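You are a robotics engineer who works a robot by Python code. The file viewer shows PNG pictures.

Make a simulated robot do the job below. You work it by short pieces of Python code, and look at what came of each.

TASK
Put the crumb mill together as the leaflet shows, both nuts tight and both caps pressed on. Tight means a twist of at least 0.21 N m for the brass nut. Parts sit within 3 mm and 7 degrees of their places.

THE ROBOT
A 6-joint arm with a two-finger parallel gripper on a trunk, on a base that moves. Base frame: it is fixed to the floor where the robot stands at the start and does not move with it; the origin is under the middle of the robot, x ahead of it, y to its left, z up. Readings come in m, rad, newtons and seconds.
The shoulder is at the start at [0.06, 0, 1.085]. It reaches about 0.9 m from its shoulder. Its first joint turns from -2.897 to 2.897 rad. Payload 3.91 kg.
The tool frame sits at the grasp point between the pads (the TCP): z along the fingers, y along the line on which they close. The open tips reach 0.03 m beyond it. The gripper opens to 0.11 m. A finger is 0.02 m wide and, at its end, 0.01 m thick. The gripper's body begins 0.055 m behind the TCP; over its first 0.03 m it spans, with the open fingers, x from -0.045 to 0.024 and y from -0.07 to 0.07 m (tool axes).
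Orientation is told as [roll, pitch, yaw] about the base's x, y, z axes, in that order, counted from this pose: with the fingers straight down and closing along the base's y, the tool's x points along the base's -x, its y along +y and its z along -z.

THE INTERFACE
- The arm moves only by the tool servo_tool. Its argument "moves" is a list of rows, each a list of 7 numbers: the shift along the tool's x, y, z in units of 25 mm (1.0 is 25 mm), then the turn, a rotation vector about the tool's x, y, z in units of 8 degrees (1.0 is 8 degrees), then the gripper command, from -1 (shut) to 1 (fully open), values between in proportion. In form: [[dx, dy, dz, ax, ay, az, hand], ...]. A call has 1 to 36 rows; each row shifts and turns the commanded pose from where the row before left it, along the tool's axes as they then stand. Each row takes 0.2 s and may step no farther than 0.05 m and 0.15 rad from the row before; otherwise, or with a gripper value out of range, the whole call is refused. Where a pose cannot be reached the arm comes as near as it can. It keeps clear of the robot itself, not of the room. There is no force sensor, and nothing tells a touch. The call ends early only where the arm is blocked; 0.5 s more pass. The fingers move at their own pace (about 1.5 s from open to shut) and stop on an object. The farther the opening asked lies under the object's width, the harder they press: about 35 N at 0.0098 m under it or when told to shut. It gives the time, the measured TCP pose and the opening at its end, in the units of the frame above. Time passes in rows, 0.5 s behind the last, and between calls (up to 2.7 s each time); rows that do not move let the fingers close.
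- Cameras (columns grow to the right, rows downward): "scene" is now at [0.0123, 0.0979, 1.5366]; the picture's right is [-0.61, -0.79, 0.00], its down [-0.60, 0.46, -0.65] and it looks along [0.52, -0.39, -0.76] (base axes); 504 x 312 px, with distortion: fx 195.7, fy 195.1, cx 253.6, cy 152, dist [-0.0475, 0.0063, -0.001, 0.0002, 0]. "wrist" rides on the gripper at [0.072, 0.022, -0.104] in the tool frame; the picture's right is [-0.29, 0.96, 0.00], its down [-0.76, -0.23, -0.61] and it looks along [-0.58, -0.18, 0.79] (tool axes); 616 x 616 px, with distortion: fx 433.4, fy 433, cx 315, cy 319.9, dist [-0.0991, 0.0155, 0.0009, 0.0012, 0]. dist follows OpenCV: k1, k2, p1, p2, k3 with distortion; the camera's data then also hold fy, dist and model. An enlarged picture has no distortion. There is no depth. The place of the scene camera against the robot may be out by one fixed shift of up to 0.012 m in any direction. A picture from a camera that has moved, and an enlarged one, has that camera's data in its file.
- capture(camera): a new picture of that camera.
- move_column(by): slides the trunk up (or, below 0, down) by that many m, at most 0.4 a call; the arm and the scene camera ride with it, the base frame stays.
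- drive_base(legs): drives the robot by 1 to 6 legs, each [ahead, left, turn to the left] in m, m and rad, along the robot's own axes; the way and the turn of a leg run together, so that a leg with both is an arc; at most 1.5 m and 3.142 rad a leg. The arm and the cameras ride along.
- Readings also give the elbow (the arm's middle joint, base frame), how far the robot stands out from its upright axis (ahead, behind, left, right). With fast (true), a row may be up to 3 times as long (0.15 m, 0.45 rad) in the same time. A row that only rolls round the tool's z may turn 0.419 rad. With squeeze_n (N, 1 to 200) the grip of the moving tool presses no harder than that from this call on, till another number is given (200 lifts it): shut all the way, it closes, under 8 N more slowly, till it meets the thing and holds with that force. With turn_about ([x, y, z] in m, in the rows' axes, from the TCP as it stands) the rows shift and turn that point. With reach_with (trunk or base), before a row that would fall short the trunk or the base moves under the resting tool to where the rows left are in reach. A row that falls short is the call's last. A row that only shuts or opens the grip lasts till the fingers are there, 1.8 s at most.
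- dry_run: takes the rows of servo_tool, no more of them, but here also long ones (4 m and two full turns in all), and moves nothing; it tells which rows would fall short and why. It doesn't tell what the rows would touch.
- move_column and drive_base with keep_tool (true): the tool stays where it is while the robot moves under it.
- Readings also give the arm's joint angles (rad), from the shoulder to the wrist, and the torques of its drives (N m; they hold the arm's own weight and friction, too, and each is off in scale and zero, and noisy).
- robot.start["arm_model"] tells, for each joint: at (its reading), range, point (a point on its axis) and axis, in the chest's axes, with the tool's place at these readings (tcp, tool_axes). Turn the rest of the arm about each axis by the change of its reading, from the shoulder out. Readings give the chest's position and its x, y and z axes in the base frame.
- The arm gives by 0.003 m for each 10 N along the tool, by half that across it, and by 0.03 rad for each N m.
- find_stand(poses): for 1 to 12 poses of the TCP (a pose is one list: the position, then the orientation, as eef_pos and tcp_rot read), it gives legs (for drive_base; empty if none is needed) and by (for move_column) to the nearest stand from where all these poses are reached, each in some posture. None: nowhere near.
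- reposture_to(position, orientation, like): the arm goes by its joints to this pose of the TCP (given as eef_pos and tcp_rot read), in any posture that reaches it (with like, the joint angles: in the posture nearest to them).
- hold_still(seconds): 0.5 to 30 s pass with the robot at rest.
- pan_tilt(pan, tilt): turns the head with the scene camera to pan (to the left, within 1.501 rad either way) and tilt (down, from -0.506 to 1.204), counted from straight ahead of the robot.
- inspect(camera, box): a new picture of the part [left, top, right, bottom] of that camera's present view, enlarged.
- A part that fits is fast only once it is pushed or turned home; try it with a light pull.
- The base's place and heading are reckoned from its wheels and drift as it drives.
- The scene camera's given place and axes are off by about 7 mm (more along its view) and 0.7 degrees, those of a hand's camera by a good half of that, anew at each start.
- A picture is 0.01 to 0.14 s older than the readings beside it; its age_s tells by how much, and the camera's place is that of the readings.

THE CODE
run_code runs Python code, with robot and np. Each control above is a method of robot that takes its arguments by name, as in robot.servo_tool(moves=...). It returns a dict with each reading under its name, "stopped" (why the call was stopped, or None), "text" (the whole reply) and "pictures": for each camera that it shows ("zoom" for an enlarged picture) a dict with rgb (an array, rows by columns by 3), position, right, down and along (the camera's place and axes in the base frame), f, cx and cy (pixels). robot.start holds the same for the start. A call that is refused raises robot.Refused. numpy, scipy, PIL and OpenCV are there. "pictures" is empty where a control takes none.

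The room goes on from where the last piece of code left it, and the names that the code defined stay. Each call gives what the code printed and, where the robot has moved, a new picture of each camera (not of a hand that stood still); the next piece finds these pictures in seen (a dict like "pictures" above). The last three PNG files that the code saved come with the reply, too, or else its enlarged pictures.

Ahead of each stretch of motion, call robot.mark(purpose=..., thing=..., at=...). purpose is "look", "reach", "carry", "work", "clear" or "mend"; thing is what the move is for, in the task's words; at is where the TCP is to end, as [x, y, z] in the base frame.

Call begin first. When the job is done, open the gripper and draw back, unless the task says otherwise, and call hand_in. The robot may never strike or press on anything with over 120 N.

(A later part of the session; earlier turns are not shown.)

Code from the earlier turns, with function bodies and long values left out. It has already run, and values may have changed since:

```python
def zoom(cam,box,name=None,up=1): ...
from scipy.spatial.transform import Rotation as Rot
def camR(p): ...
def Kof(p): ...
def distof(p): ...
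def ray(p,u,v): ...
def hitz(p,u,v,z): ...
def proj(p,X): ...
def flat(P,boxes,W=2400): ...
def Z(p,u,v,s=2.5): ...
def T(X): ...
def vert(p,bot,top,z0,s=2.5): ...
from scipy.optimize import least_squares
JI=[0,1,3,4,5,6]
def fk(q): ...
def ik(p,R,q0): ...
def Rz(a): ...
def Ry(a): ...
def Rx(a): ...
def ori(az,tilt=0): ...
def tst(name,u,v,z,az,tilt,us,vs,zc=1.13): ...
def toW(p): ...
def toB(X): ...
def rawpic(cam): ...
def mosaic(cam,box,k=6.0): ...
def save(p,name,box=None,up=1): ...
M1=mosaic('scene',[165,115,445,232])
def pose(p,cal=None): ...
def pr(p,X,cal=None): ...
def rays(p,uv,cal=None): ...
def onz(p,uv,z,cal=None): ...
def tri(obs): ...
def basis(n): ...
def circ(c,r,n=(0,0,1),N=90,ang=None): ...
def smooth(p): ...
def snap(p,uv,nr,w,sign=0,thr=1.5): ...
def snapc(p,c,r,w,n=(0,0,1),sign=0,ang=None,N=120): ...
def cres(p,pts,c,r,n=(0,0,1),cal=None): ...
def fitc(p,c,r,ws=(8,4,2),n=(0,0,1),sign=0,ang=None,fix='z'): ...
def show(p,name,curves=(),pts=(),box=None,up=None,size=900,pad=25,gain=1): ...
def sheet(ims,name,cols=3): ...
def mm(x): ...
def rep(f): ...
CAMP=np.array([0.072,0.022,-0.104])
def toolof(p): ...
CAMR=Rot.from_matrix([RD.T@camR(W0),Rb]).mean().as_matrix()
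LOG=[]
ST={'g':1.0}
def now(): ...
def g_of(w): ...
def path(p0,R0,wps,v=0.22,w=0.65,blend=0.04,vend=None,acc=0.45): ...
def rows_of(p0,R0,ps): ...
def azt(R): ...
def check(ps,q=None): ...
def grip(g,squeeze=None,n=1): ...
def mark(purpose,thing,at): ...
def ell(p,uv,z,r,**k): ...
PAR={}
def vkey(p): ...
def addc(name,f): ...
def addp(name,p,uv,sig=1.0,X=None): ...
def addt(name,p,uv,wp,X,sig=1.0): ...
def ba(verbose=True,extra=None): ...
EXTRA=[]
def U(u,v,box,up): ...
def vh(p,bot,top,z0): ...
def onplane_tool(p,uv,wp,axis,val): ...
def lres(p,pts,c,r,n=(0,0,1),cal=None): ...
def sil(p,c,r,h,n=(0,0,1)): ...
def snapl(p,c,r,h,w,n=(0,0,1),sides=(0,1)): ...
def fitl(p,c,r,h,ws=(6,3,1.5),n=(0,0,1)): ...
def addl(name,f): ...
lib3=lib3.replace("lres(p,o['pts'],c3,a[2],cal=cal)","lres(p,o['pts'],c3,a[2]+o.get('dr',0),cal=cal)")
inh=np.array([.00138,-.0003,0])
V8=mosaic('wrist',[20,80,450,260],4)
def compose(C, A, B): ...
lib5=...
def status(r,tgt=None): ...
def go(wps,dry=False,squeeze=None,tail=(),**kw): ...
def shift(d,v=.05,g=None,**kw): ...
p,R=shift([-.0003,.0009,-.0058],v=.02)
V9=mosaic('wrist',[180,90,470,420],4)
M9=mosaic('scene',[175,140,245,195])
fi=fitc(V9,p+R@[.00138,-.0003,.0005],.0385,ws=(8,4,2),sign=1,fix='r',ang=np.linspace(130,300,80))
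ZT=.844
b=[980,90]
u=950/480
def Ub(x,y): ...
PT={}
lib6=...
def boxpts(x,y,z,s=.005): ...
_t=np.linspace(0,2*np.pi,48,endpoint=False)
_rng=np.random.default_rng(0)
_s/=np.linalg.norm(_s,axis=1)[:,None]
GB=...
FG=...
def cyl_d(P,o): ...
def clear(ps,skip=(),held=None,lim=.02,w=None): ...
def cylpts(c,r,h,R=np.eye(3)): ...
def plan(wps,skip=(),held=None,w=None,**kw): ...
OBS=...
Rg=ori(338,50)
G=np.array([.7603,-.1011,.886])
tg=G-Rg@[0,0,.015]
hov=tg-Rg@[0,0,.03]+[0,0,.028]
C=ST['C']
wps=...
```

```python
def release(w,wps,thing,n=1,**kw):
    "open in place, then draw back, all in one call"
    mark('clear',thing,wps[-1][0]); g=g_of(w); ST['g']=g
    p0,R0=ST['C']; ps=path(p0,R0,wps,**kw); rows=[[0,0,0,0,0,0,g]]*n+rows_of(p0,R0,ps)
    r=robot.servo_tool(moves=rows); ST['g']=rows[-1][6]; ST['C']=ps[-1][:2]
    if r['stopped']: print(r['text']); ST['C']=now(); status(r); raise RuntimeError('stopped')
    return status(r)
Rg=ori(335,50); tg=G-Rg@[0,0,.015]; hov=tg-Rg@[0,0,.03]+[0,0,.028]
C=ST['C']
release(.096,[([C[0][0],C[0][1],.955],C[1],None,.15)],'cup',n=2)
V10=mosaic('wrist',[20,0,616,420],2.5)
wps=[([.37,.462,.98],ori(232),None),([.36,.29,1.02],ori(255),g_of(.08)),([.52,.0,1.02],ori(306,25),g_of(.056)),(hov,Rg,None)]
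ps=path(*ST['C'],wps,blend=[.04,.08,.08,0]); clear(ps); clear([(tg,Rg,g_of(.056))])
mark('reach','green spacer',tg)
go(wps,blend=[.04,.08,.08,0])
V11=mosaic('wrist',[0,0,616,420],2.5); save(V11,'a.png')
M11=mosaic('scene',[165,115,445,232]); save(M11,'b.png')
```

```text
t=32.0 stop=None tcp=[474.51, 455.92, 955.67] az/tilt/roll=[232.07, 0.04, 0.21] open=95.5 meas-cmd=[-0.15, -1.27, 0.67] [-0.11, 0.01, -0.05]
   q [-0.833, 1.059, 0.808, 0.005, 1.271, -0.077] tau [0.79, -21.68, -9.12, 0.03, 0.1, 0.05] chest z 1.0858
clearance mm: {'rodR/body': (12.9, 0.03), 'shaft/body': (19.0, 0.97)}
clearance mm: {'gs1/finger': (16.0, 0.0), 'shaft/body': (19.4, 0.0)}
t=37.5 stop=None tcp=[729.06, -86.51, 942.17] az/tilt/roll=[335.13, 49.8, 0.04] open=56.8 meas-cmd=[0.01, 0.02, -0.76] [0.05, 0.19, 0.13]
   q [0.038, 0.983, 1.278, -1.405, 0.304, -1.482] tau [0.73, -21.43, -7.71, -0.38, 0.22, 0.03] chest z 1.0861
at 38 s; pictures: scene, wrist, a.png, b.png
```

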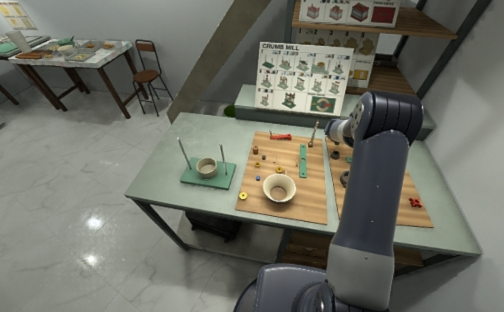

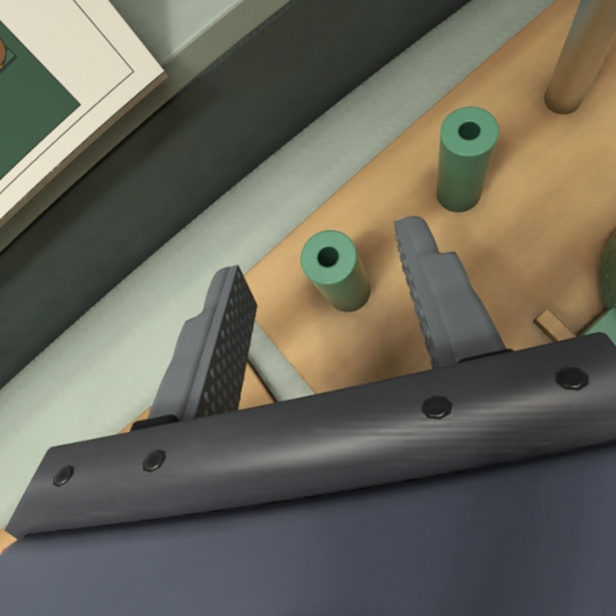

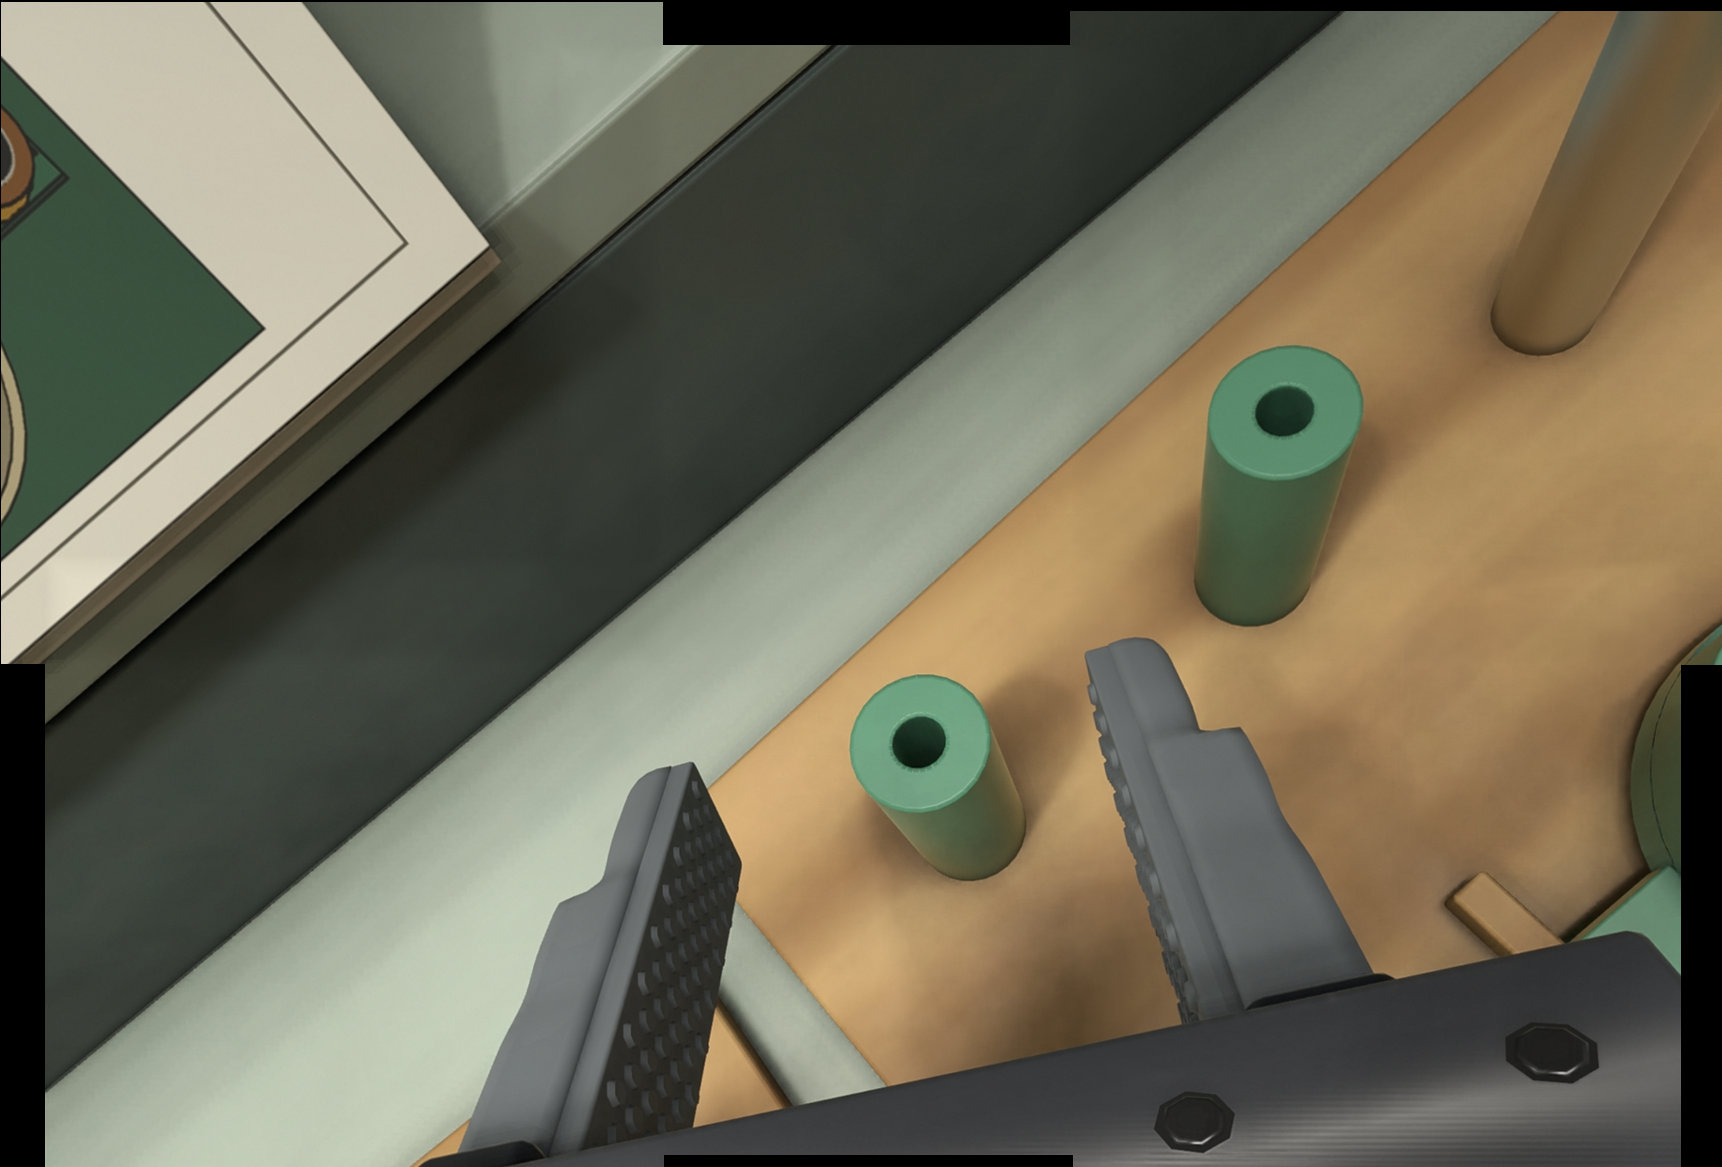

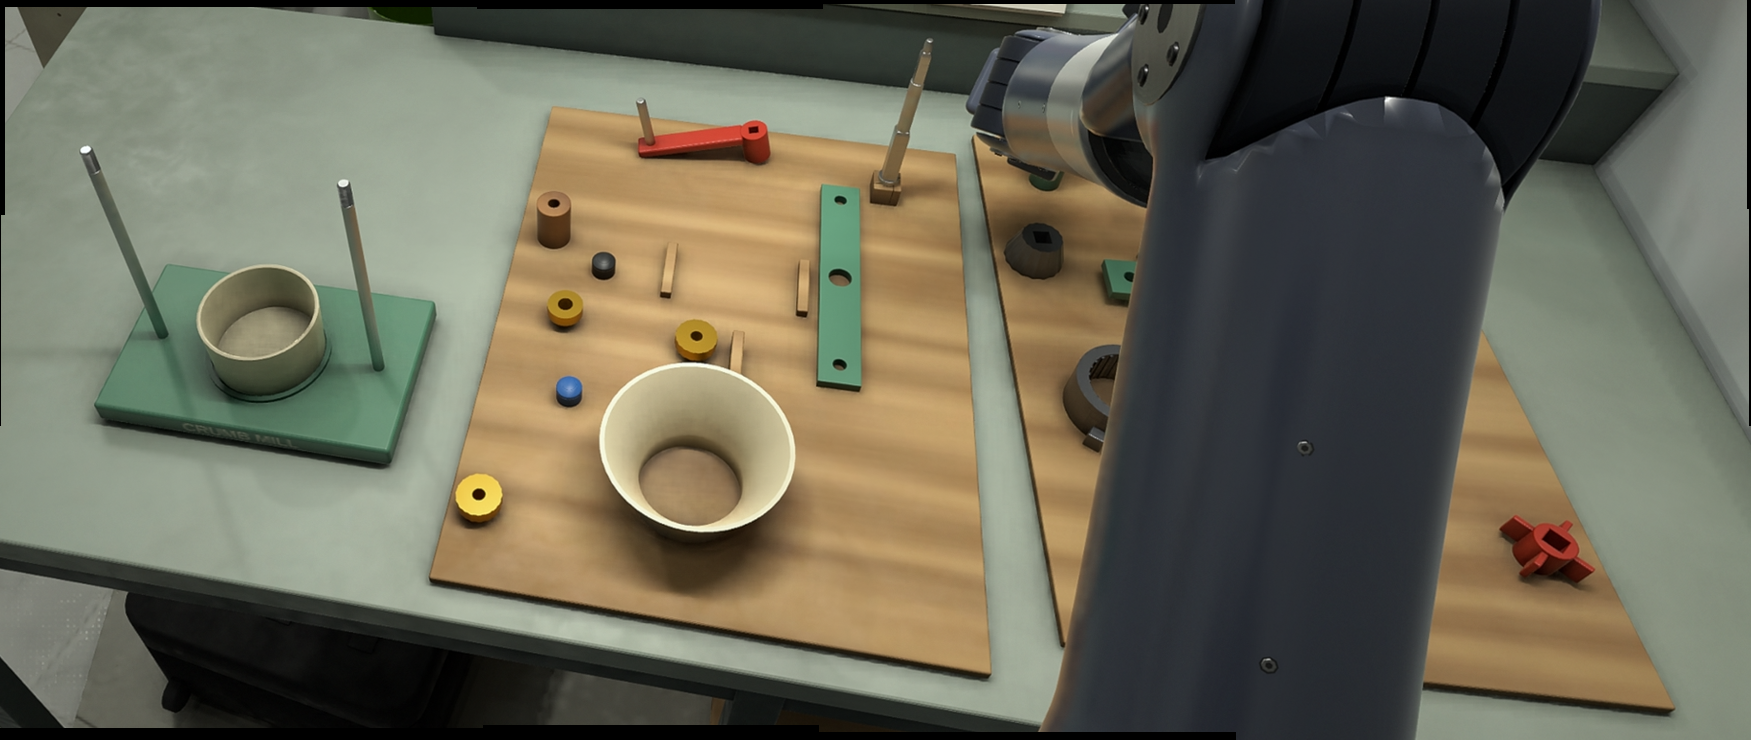

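```python
lib3=lib3.replace("return cres(p,o['pts'],a[:3],a[3],cal=cal)/np.hypot(.35,.00008*p['f']/d)/1.4","e=cres(p,o['pts'],a[:3],a[3],cal=cal); return (e-.8*e.mean())/np.hypot(.35,.00008*p['f']/d)/1.4")
exec(lib3[lib3.index('def ba('):lib3.index('EXTRA=[]')])
fs=[]
for n,uv in(('gs1',(919,742)),('gs2',(1284,411))):
    fh=ell(V11,uv,.900,.0045,ws=(5,3,1.5),sign=1); ft=fitc(V11,fh['c'],.012,ws=(5,3,1.5)); print(n,rep(fh),'|',rep(ft)); fs+=[fh,ft]
    addc(n+'h',fh); addc(n+'h',fitc(M1,PT[n],.0042,ws=(1.5,1.2),sign=1))
    fl=fitl(V11,np.r_[fh['c'][:2],ZT],.012,np.linspace(.004,.04,30),ws=(5,3,1.5)); print(rep(fl),fl['n']); fs.append(fl)
f=fitc(V10,[.4742,.4542,.903],.0385,ws=(8,4,2),sign=1); print(rep(f)); addc('cupM',f); fs.append(f)
f=fitc(M11,[.4742,.4542,.903],.0385,ws=(2,1.5),sign=1); print(rep(f)); addc('cupM',f); fs.append(f)
f=fitl(V10,[.4751,.3746,.857],.004,np.linspace(.005,.09,40),ws=(8,4,2)); print(rep(f),f['n']); addl('rodR',f); fs.append(f)
f=fitl(V8,[.4751,.3746,.857],.004,np.linspace(.005,.06,40),ws=(8,4,2)); addl('rodR',f)
EXTRA.append((lambda a,b:(a[2]-b[2])/.0001,['gs1h','gs2h'])); EXTRA.append((lambda a,b:(a[3]-b[3])/.00002,['cupI','cupM']))
ba(['gs1h','gs2h','cupM','cupI','rodR','rodL','seat','sieve','ringO'])
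sheet([show(f['p'],None,[],[f['pts']],size=400) for f in fs],'a.png',5)
```

```text
gs1 c=[760.67, -101.35, 900.0] d=9.09 frac=1.00 rms=0.14 | c=[760.62, -101.33, 900.0] d=24.17 frac=0.98 rms=0.33
c=[760.68, -101.29, 844.0] d=24.26 frac=1.00 rms=0.10 [-7.55154486e-05 -6.64281683e-04  1.00000000e+00]
gs2 c=[766.71, -181.89, 900.0] d=9.09 frac=1.00 rms=0.13 | c=[766.62, -181.79, 900.0] d=24.29 frac=0.96 rms=0.38
c=[766.89, -181.74, 844.0] d=23.61 frac=0.85 rms=0.29 [-0.00122423 -0.00104934  1.        ]
c=[475.56, 453.87, 903.0] d=77.31 frac=0.94 rms=0.20
c=[474.7, 454.3, 903.0] d=76.55 frac=1.00 rms=0.18
c=[474.99, 374.4, 857.0] d=7.78 frac=0.97 rms=0.10 [0.00128866 0.00248339 1.        ]
scene [3.68, 1.14, 3.5, 2.76, -0.84, 10.66] +- [1.11, 1.13, 0.57, 1.37, 1.21, 0.62]
wrist [-1.17, -2.33, -5.22, -1.38, -8.85, 1.75] +- [0.26, 0.26, 0.59, 0.83, 1.18, 0.9]
ringO [544.98, -129.02, 872.55, 33.09] +- [0.41, 0.2, 0.7, 0.1] [0.4, 0.2, 0.2]
sieve [415.2, -164.43, 846.64, 33.08] +- [0.33, 0.22, 0.72, 0.15] [0.2, 0.2]
cupI [512.67, -262.54, 889.92, 38.51] +- [0.36, 0.25, 0.65, 0.11] [0.4, 0.2, 0.2]
rodR [475.53, 374.55, 3.97] +- [0.4, 0.23, 0.02] [0.3, 0.2, 0.4, 0.2]
rodL [474.49, 534.96, 4.0] +- [1.1, 0.95, 0.02] [0.1, 0.3]
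seat [475.0, 454.75, 860.02, 40.48] +- [0.69, 0.46, 1.53, 0.33] [0.3, 0.5]
gs1h [760.14, -101.11, 900.81, 4.48] +- [0.44, 0.2, 0.73, 0.14] [0.2, 0.2]
gs2h [766.07, -181.1, 900.8, 4.47] +- [0.47, 0.34, 0.73, 0.12] [0.2, 0.2]
cupM [475.4, 454.0, 903.37, 38.51] +- [0.45, 0.32, 0.95, 0.11] [0.2, 0.4]
view shifts (sigma): [0.3, 0.9, 2.2, 0.6, 0.2, 0.5, 0.3, 0.6, 0.4, 0.2] bad: []
at 38 s; pictures: a.png
```

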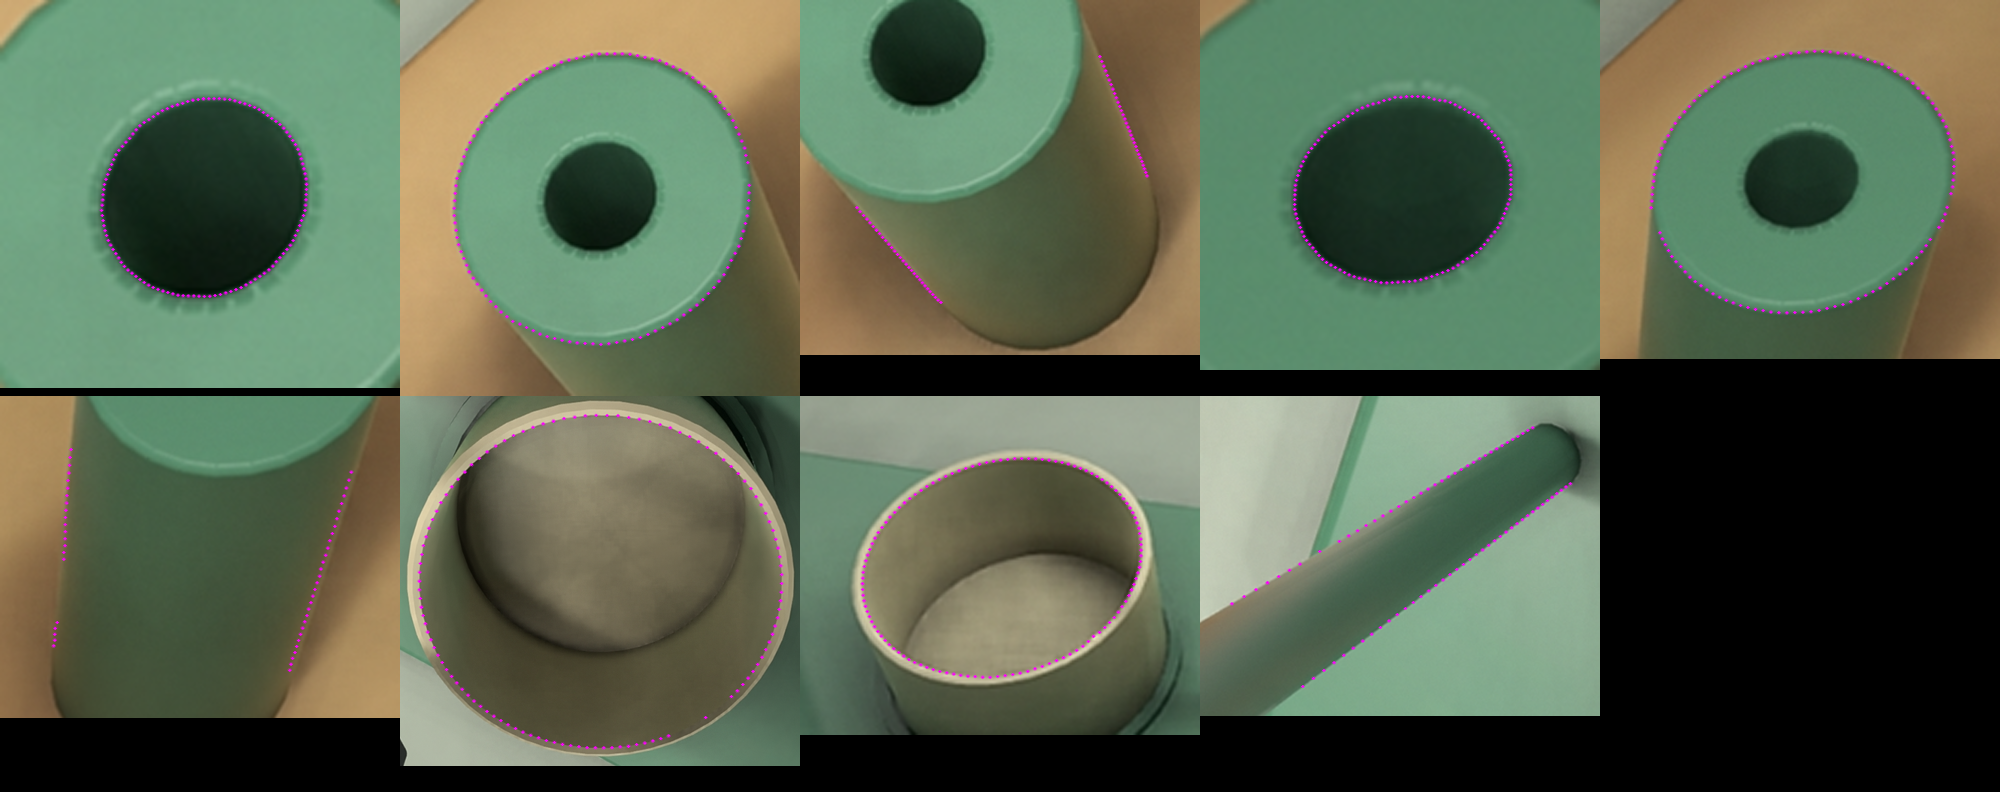

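```python
G=np.r_[PAR['gs1h'][:2],.886]; tg=G-Rg@[0,0,.015]+[0,0,.0007]
go([(tg,Rg,g_of(.040),.09)],tail=[g_of(.040),g_of(.019)],squeeze=14)
V12=mosaic('wrist',[200,130,460,400],4); save(V12,'a.png')
fh=fitc(V12,PAR['gs1h'][:3],.0045,ws=(14,6,3,1.5),sign=1); ft=fitc(V12,fh['c'],.012,ws=(5,3,1.5)); print(rep(fh),'|',rep(ft))
p,R=toolof(V12); print(mm(R.T@(fh['c']-p)))
```

```text
t=41.3 stop=None tcp=[750.77, -97.5, 897.38] az/tilt/roll=[335.05, 50.13, -0.02] open=22.4 meas-cmd=[1.05, -1.25, 1.04] [-0.03, -0.13, 0.05]
   q [0.056, 1.114, 1.175, -1.522, 0.288, -1.372] tau [0.82, -20.29, -7.77, -0.2, 0.14, 0.01] chest z 1.0862
c=[761.57, -101.68, 900.81] d=9.66 frac=0.28 rms=0.40 | c=[761.99, -101.93, 900.81] d=24.18 frac=0.99 rms=0.36
[10.03, -0.77, 6.67]
at 41 s; pictures: scene, wrist, a.png
```

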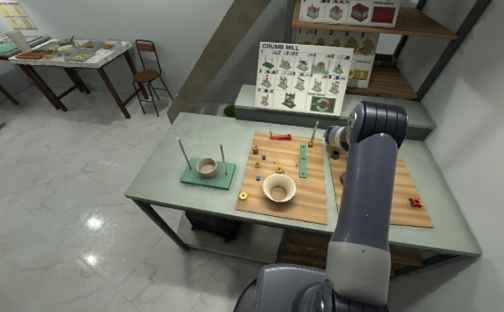

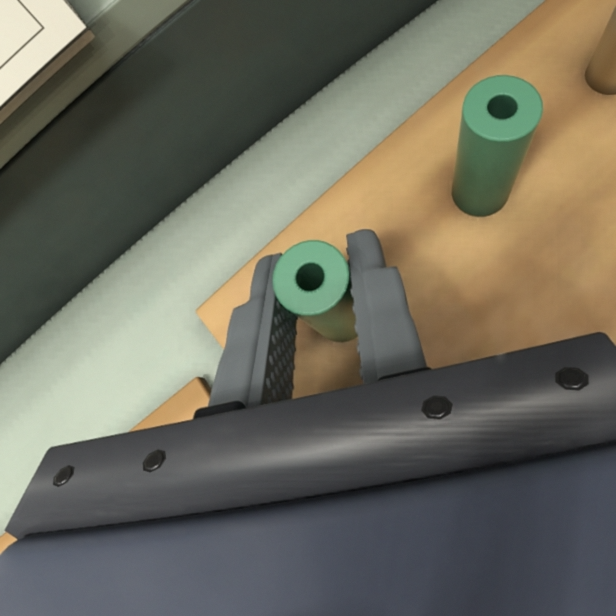

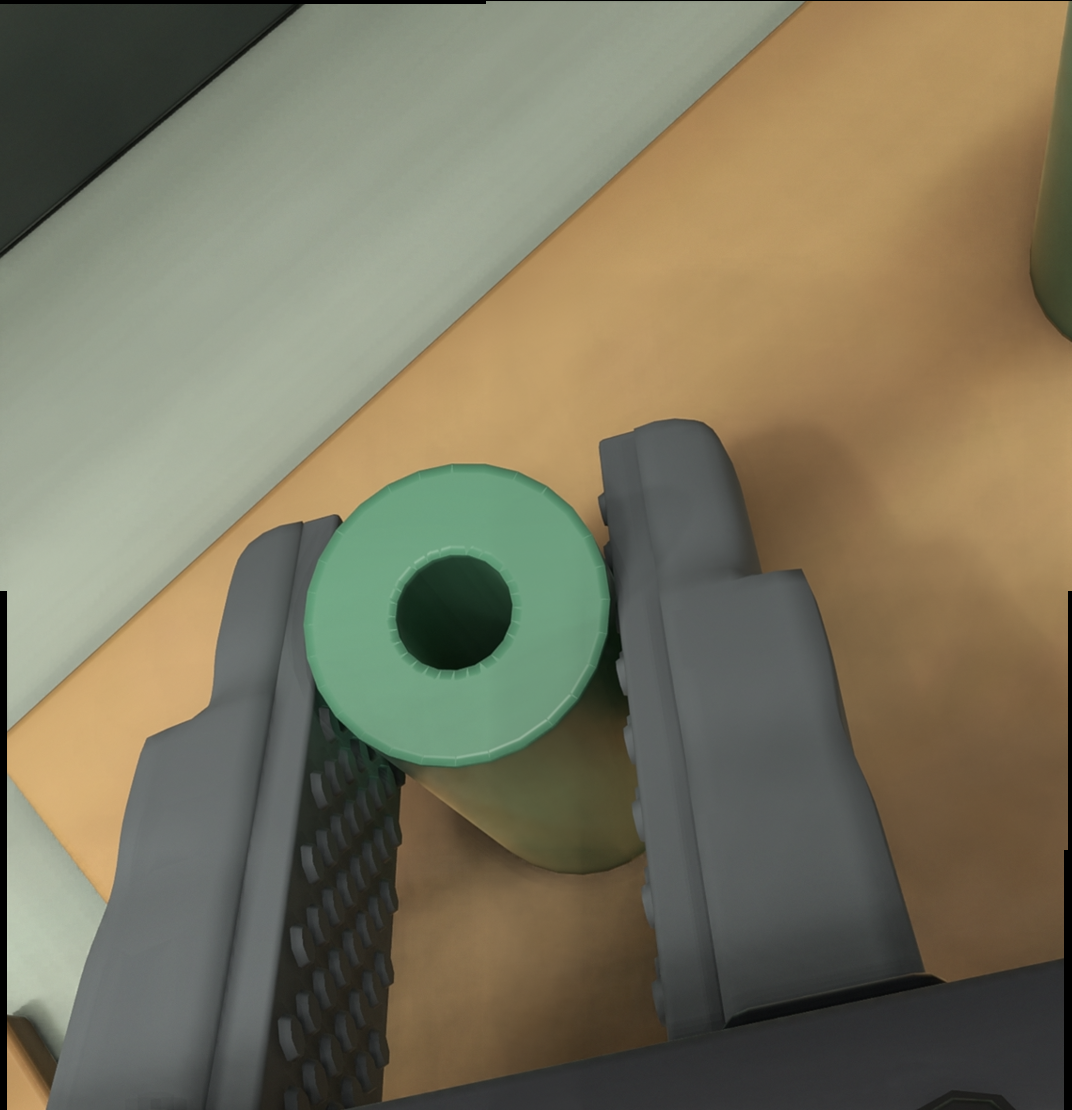

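```python
lib7=r'''
def fitpart(items,c,n=(0,0,1),ws=(8,4,2),prior=None,name=None,verbose=True,size=450):
    """items: (pic,'c',h,r,sign,ang) circles at h along the axis from c, or (pic,'l',hs,r,sides) outlines. Fits place and lean."""
    x=np.r_[c,np.array(n[:2])/n[2]].astype(float); nn=lambda x:np.r_[x[3:],1]/np.linalg.norm(np.r_[x[3:],1])
    def one(it,pts,x):
        return cres(it[0],pts,x[:3]+it[2]*nn(x),it[3],nn(x)) if it[1]=='c' else lres(it[0],pts,x[:3],it[3],nn(x))
    for w in ws:
        P=[]
        for it in items:
            ww=w if it[0]['cam']=='wrist' else max(1.3,w/4)
            P.append(snapc(it[0],x[:3]+it[2]*nn(x),it[3],ww,nn(x),it[4],it[5]) if it[1]=='c' else snapl(it[0],x[:3],it[3],it[2],ww,nn(x),it[4]))
        def res(x):
            out=[]
            for it,p in zip(items,P):
                if len(p)<3: continue
                e=one(it,p,x)
                if it[0]['cam']=='scene' and (it[1]=='l' and len(it[4])==2 or it[1]=='c' and it[5] is None): e=e-.9*np.median(e)
                out.append(e)
            return np.concatenate(out+([np.atleast_1d(prior(x))] if prior else []))
        x=least_squares(res,x,loss='cauchy',f_scale=max(.5,w/6),x_scale=[1e-3]*3+[1e-2]*2).x
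    if verbose: print('fit',mm(x[:3]),'lean deg',np.degrees(x[3:]).round(2),[(len(p),round(float((abs(one(it,p,x))<1).mean()),2),round(float(np.median(one(it,p,x))),2)) for it,p in zip(items,P) if len(p)])
    if name:
        ims=[]
        for p in {id(it[0]):it[0] for it in items}.values():
            cv=[circ(x[:3]+it[2]*nn(x),it[3],nn(x),N=36) if it[1]=='c' else np.vstack(sil(p,x[:3],it[3],it[2][::4],nn(x))) for it in items if it[0] is p]
            ims.append(show(p,None,cv,[q for it,q in zip(items,P) if it[0] is p and len(q)],size=size))
        sheet(ims,name)
    return x[:3],nn(x)
def inhand(wp,c,n):
    p,R=toolof(wp); return R.T@(c-p),R.T@n
'''
exec(lib7)
ft0=fitc(V11,PAR['gs1h'][:3],.012,ws=(3,1.5)); print(rep(ft0)); RS=ft0['r']
fb0=fitc(V11,np.r_[ft0['c'][:2],ZT],RS,ws=(4,2),ang=np.linspace(80,230,50),fix='r'); print(rep(fb0))
fb0=fitc(V11,np.r_[ft0['c'][:2],ZT],RS,ws=(4,2),ang=np.linspace(80,230,50)); print(rep(fb0))
c,n=fitpart([(V12,'c',0,RS,0,None),(V12,'c',0,PAR['gs1h'][3],1,None),(V12,'c',-.0565,RS,0,np.linspace(100,190,50)),(V12,'l',np.linspace(-.054,-.025,30),RS,(0,1))],ft['c'],ws=(12,6,3,1.5),name='a.png',size=900)
ih,ihn=inhand(V12,c,n); print(mm(ih),ihn,mm(ih-.0565*ihn))
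```

```text
c=[760.16, -101.14, 900.81] d=24.02 frac=0.99 rms=0.35
c=[759.75, -101.03, 846.86] d=24.02 frac=0.94 rms=0.16
c=[760.63, -101.12, 844.0] d=24.33 frac=0.94 rms=0.16
fit [761.6, -101.94, 901.74] lean deg [-0.09 -0.2 ] [(120, 0.98, -0.22), (116, 0.53, 0.94), (41, 0.93, -0.04), (40, 0.9, 0.08)]
[10.84, -0.55, 6.18] [ 0.76752906  0.00347847 -0.64100471] [-32.53, -0.74, 42.4]
at 41 s; pictures: a.png
```

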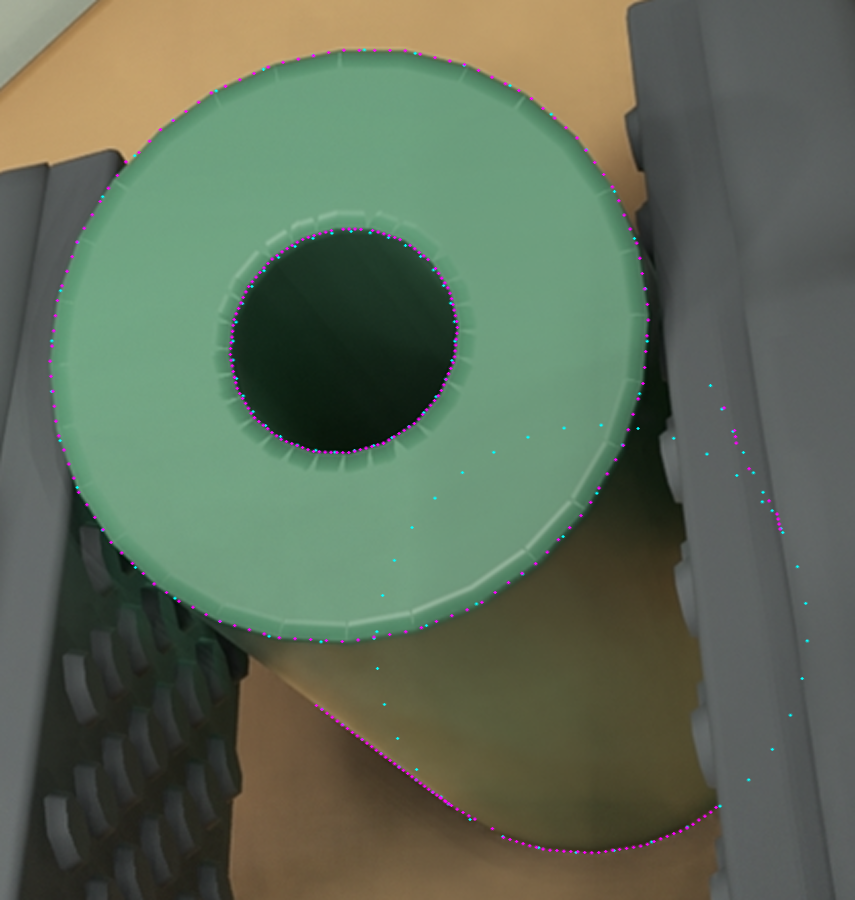

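```python
for n_,uv in(('rodL',(86.4,149.3)),('rodR',(343.6,182.3))):
    o,d=rays(M1,uv); d=d[0]; t_=((PAR[n_][:2]-o[:2])@d[:2])/(d[:2]@d[:2]); X=o+t_*d
    f=fitc(M1,X,.003,ws=(1.5,1.2),sign=-1); print(n_,mm(X),rep(f))
ZR=1.0445
def aim(ih,ihn,target,az,tilt):
    "tool pose that puts the in-hand point ih on target with the in-hand axis upright"
    R=ori(az,tilt); n=R@ihn; ax=np.cross(n,[0,0,1]); R=Rot.from_rotvec(ax).as_matrix()@R
    return np.array(target)-R@ih,R
foot=ih-.0565*ihn; held=cylpts(foot,.012,.0565,np.c_[basis(ihn)].T if False else np.array(basis(ihn)).T)
ph,Rh=aim(foot,ihn,[*PAR['rodL'][:2],ZR+.009],5,50); print(mm(ph),azt(Rh))
C=ST['C']
wps=[(C[0]+[-.01,0,.05],C[1],None,.18),([.60,-.02,1.07],ori(338,50),None),([.44,.30,1.135],ori(355,50),None),(ph+[-.012,-.01,.022],Rh,None),(ph,Rh,None,.08)]
ps=plan(wps,skip=['gs1'],held=held,blend=[.03,.1,.1,.015,0])
ST['Csave']=ST['C']; ST['C']=(ph,Rh); q_=ST['q'].copy(); ST['q'][JI]=check(ps)[-1,:6]
pd,_=aim(foot,ihn,[*PAR['rodL'][:2],.857],5,50); ps2=path(ph,Rh,[(pd,Rh,None)]); print(check(ps2).round(2)); clear(ps2,w=.034)
ST['C']=ST['Csave']; ST['q']=q_
```

```text
rodL [474.76, 534.62, 1041.97] c=[475.12, 535.21, 1041.97] d=6.01 frac=1.00 rms=0.16
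rodR [475.75, 374.06, 1042.89] c=[475.77, 374.47, 1042.89] d=5.77 frac=1.00 rms=0.19
[462.89, 533.38, 1105.64] (np.float64(5.0), np.float64(50.13), np.float64(0.2))
23 rows
[[ 0.05  1.09  1.19 -1.49  0.29 -1.4   0.    0.03]
 [ 0.04  0.93  1.32 -1.38  0.3  -1.52  0.    0.1 ]
 [-0.02  0.7   1.55 -1.39  0.33 -1.48  0.    0.11]
 [-0.12  0.51  1.71 -1.3   0.39 -1.53  0.    0.09]
 [-0.29  0.38  1.8  -1.21  0.48 -1.55  0.    0.09]
 [-0.51  0.32  1.82 -1.15  0.61 -1.53  0.    0.11]
 [-0.72  0.31  1.79 -1.08  0.74 -1.52  0.    0.11]
 [-0.91  0.36  1.68 -1.03  0.86 -1.52  0.    0.09]
 [-1.03  0.48  1.49 -0.98  0.94 -1.56  0.    0.1 ]
 [-1.1   0.65  1.23 -0.94  0.99 -1.64  0.    0.14]
 [-1.14  0.8   1.   -0.89  1.03 -1.73  0.    0.09]
 [-1.13  0.86  0.96 -0.9   1.02 -1.72  0.    0.02]] max err/step 0.0 0.14
every row is in reach
clearance mm: {'table/held': (10.7, 0.0), 'rodL/held': (11.5, 0.98)}
[[-1.13  0.87  0.97 -0.91  1.   -1.7   0.    0.02]
 [-1.13  0.9   1.   -0.94  0.97 -1.64  0.    0.06]
 [-1.13  0.95  1.03 -0.99  0.92 -1.56  0.    0.09]
 [-1.13  1.01  1.05 -1.05  0.87 -1.47  0.    0.09]
 [-1.13  1.08  1.05 -1.11  0.84 -1.38  0.    0.08]
 [-1.13  1.13  1.05 -1.14  0.82 -1.33  0.    0.05]
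 [-1.13  1.15  1.05 -1.15  0.81 -1.31  0.    0.02]]
clearance mm: {'cup/finger': (5.3, 0.93), 'rodL/finger': (12.2, 0.2)}
at 41 s; pictures: scene, wrist
```

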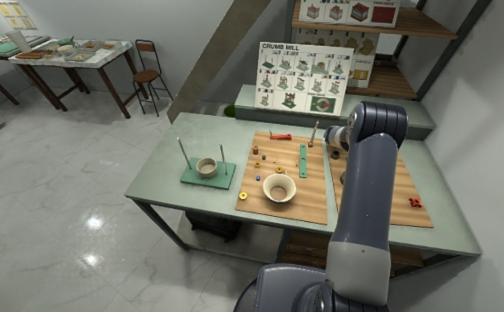

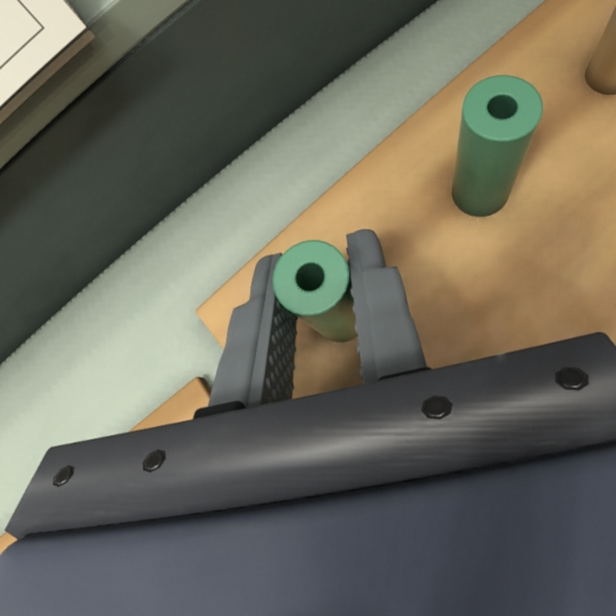

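```python
ZR=1.0425; del OBS['gs1']
mark('carry','green spacer',pd)
go(wps,blend=[.03,.1,.1,.015,0])
V13=mosaic('wrist',[200,150,616,420],4); save(V13,'a.png')
M13=mosaic('scene',[150,95,250,195]); save(M13,'b.png',up=1.8)
```

```text
t=46.7 stop=None tcp=[463.28, 533.82, 1105.84] az/tilt/roll=[4.97, 50.22, 0.22] open=21.8 meas-cmd=[0.39, 0.44, 0.19] [-0.02, -0.08, -0.02]
   q [-1.129, 0.852, 0.956, -0.899, 1.016, -1.728] tau [0.51, -21.47, -10.3, -1.01, -0.32, 0.04] chest z 1.0857
at 47 s; pictures: scene, wrist, a.png, b.png
```

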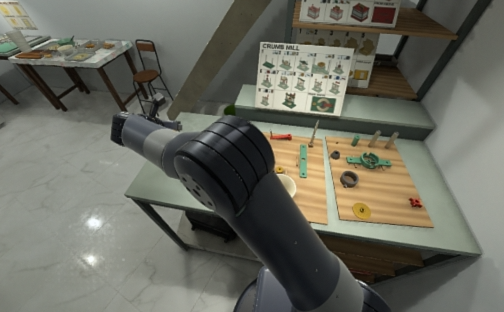

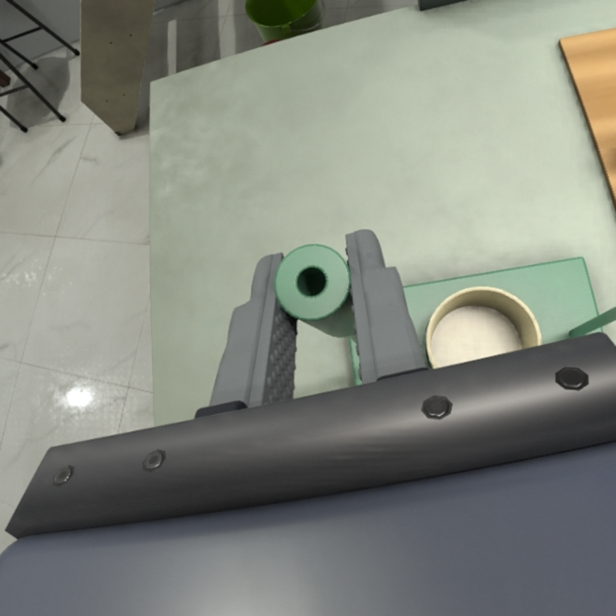

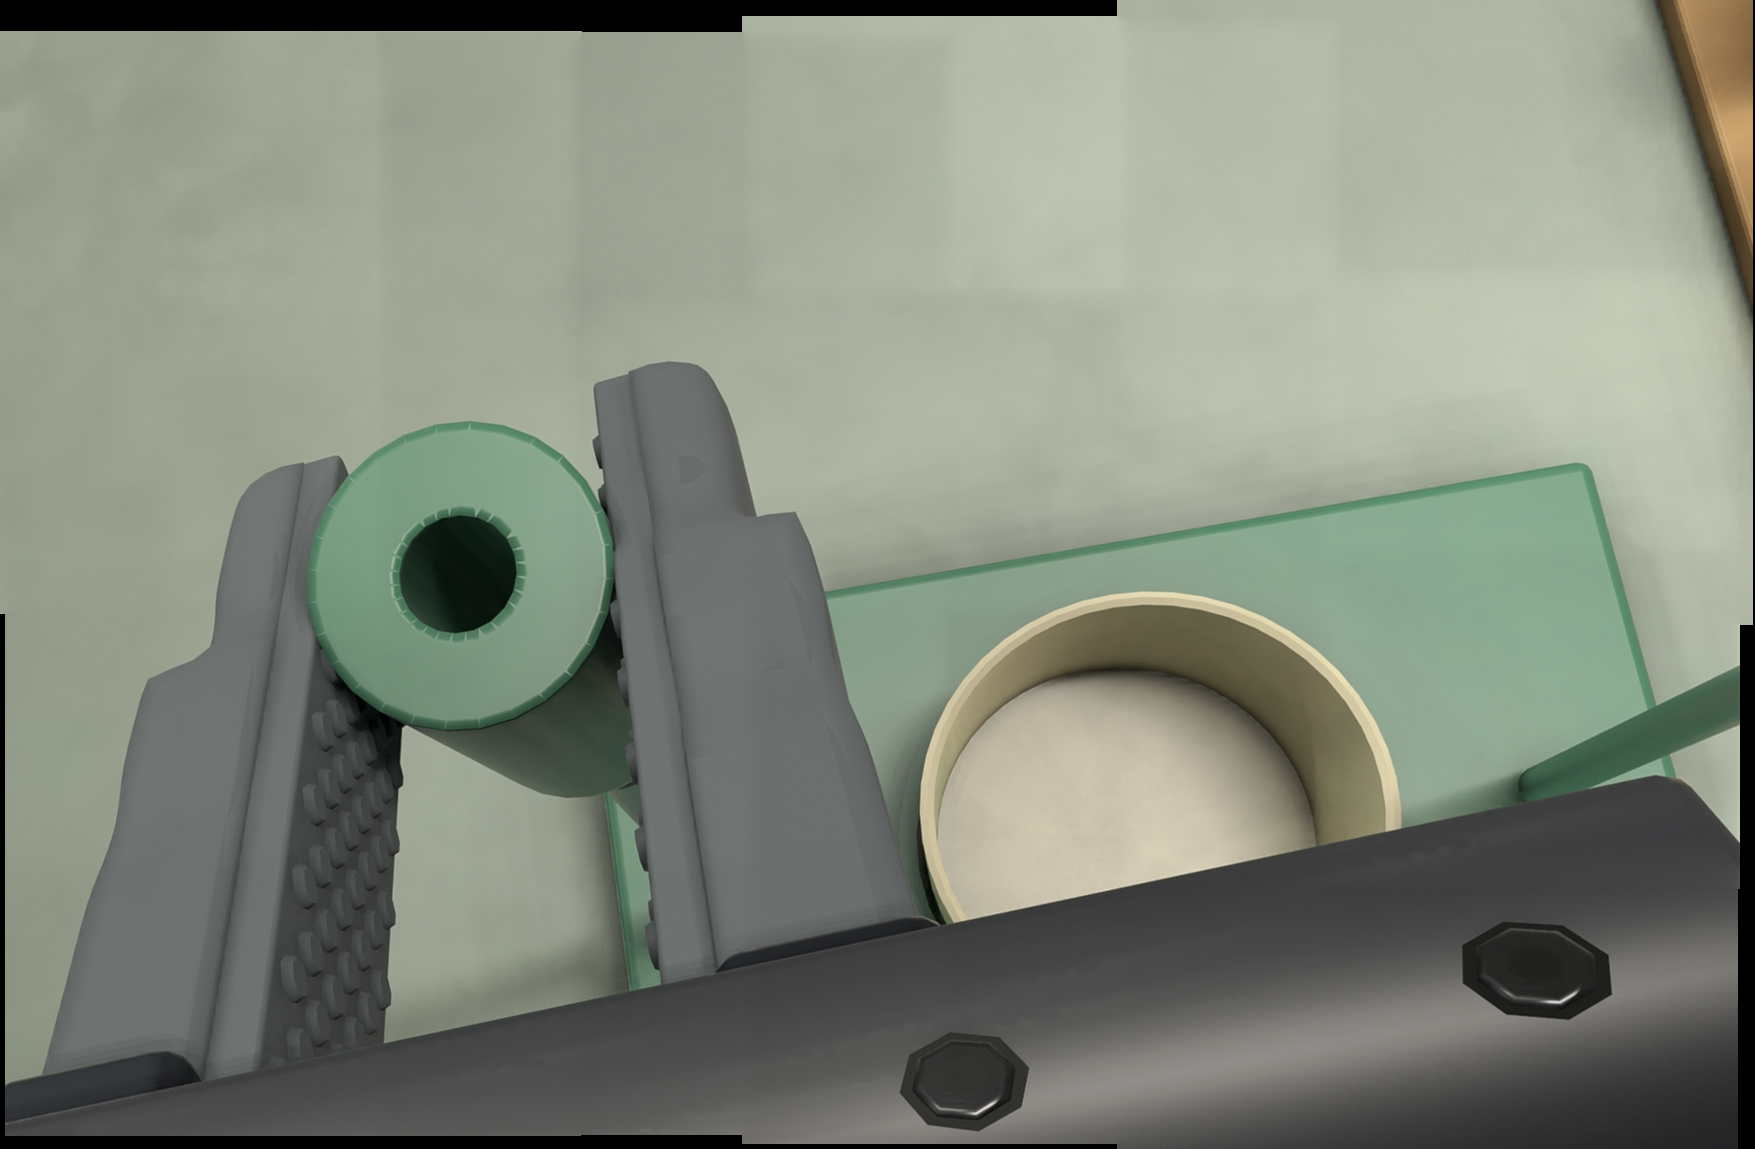

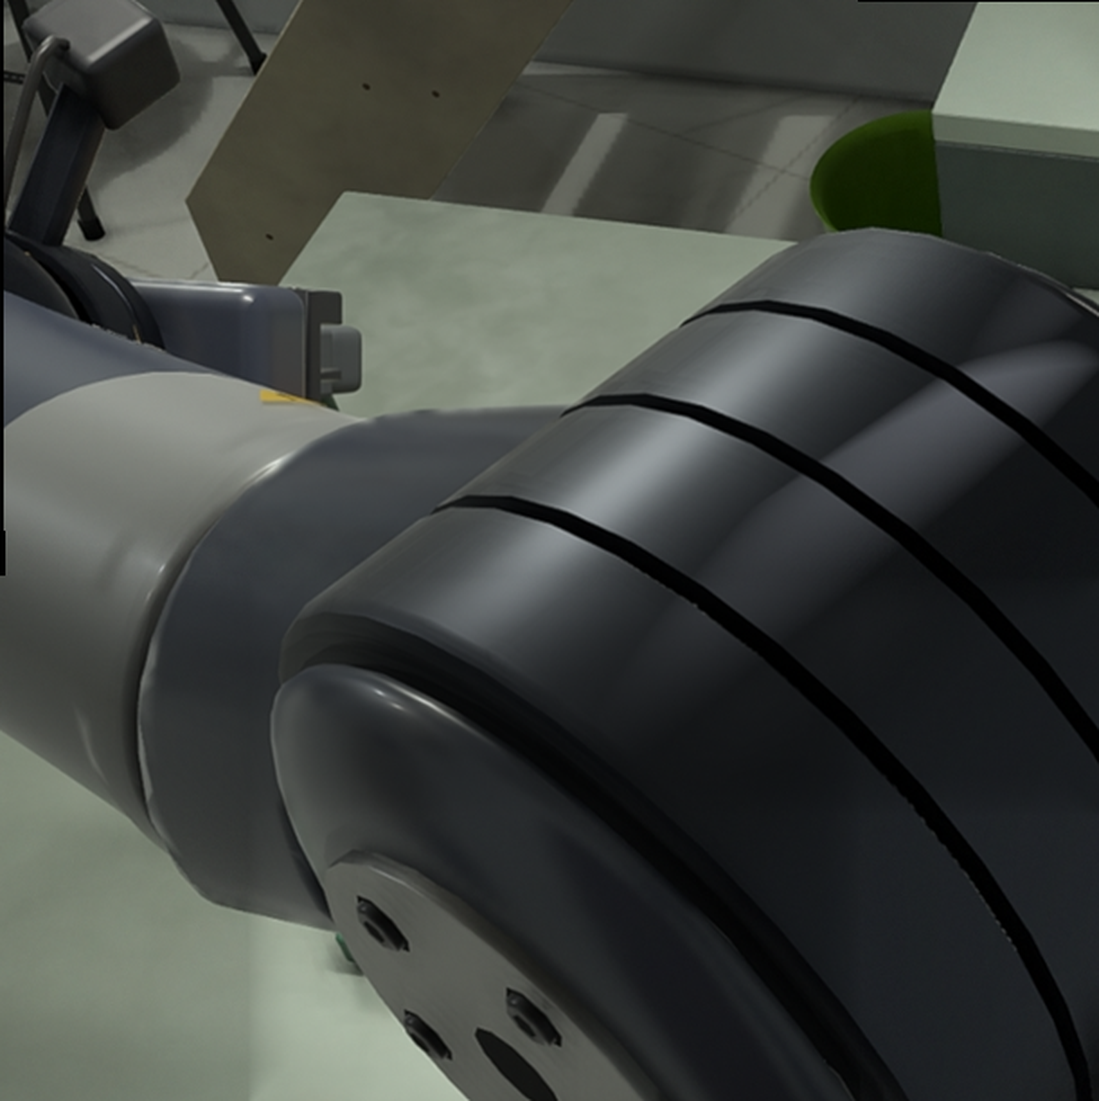

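```python
p,R=toolof(V13)
c0_=onz(V13,(460,575),(p+R@ih)[2])
c,n=fitpart([(V13,'c',0,RS,0,None),(V13,'c',0,PAR['gs1h'][3]+.00007,1,None)],c0_,ws=(6,3,1.5))
cb=onz(V13,(572,797),c[2]-.0555); print(mm(cb))
o,_=pose(V13); dd=(o-c)[:2]; dd/=np.linalg.norm(dd); cb[:2]-=dd*.012; n0=(c-cb)/np.linalg.norm(c-cb)
c,n=fitpart([(V13,'c',0,RS,0,None),(V13,'c',0,PAR['gs1h'][3]+.00007,1,None),(V13,'c',-.056,RS,0,np.linspace(125,200,50)),(V13,'l',np.linspace(-.054,-.025,30),RS,(0,))],c,n0,ws=(20,10,6,3,1.5),name='a.png',size=900)
ih2,ihn2=inhand(V13,c,n); print(mm(ih2),ihn2,mm(ih2-.0565*ihn2),'foot',mm(c-.0565*n))
f=fitc(V13,PAR['cupM'][:3],.0385,ws=(6,3,1.5),sign=1,ang=np.linspace(-100,130,90)); print(rep(f)); fcup=f
f=fitl(V13,[.4755,.3746,.857],.004,np.linspace(.008,.06,40),ws=(6,3,1.5)); print(rep(f),f['n']); frod=f
```

```text
fit [473.38, 535.16, 1109.9] lean deg [-3.24 -0.22] [(115, 0.89, -0.08), (120, 1.0, 0.07)]
[465.04, 536.98, 1054.4]
fit [473.45, 535.21, 1109.68] lean deg [-3.8  -0.36] [(110, 0.89, -0.07), (120, 1.0, 0.11), (43, 0.95, -0.06), (30, 1.0, 0.03)]
[9.52, -0.49, 5.41] [ 0.72426574  0.00436392 -0.68950714] [-31.41, -0.73, 44.37] foot [477.19, 535.56, 1053.31]
c=[475.0, 455.22, 903.37] d=76.67 frac=0.92 rms=0.16
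c=[475.97, 374.75, 857.0] d=7.92 frac=0.94 rms=0.18 [1.44045139e-03 4.58488514e-04 1.00000000e+00]
at 47 s; pictures: a.png
```

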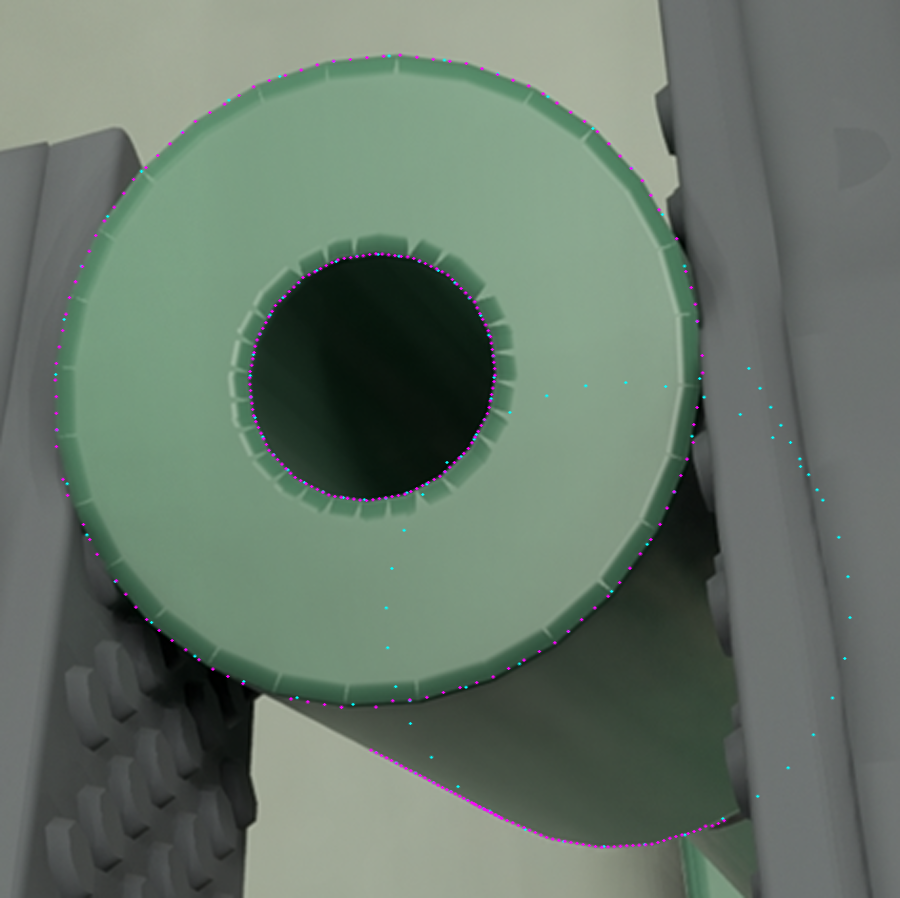

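```python
addc('cupM',fcup); addl('rodR',frod)
EXTRA.append((lambda a,b:(np.linalg.norm(a[:2]-b[:2])-.160)/.00025,['rodL','rodR']))
ba(['cupM','rodR','rodL','seat'])
Vz=mosaic('wrist',[330,315,390,380],8)
hs=np.linspace(.86,1.04,37)
S_=sil(Vz,np.r_[PAR['rodL'][:2],0],.004,hs)
show(Vz,'a.png',S_,box=[0,0,2000,2000],size=900,gain=1.3);
```

```text
scene [3.97, 1.38, 3.5, 2.98, -1.31, 10.75] +- [1.01, 1.09, 0.56, 1.34, 1.1, 0.53]
wrist [-1.34, -2.21, -5.05, -0.66, -7.14, 1.67] +- [0.24, 0.23, 0.57, 0.79, 1.04, 0.84]
rodR [475.84, 374.66, 3.97] +- [0.31, 0.21, 0.01] [0.3, 0.2, 0.3, 0.1, 0.3]
rodL [474.19, 534.71, 4.0] +- [0.44, 0.32, 0.02] [0.1, 0.3]
seat [475.0, 454.79, 860.2, 40.38] +- [0.36, 0.26, 0.81, 0.18] [0.3, 0.5]
cupM [475.16, 454.32, 903.18, 38.46] +- [0.3, 0.23, 0.7, 0.08] [0.2, 0.4, 0.3]
view shifts (sigma): [0.2, 1.3, 2.1, 1.0, 0.2, 0.8, 0.6, 1.6, 0.1, 0.3, 1.1] bad: []
at 47 s; pictures: a.png
```

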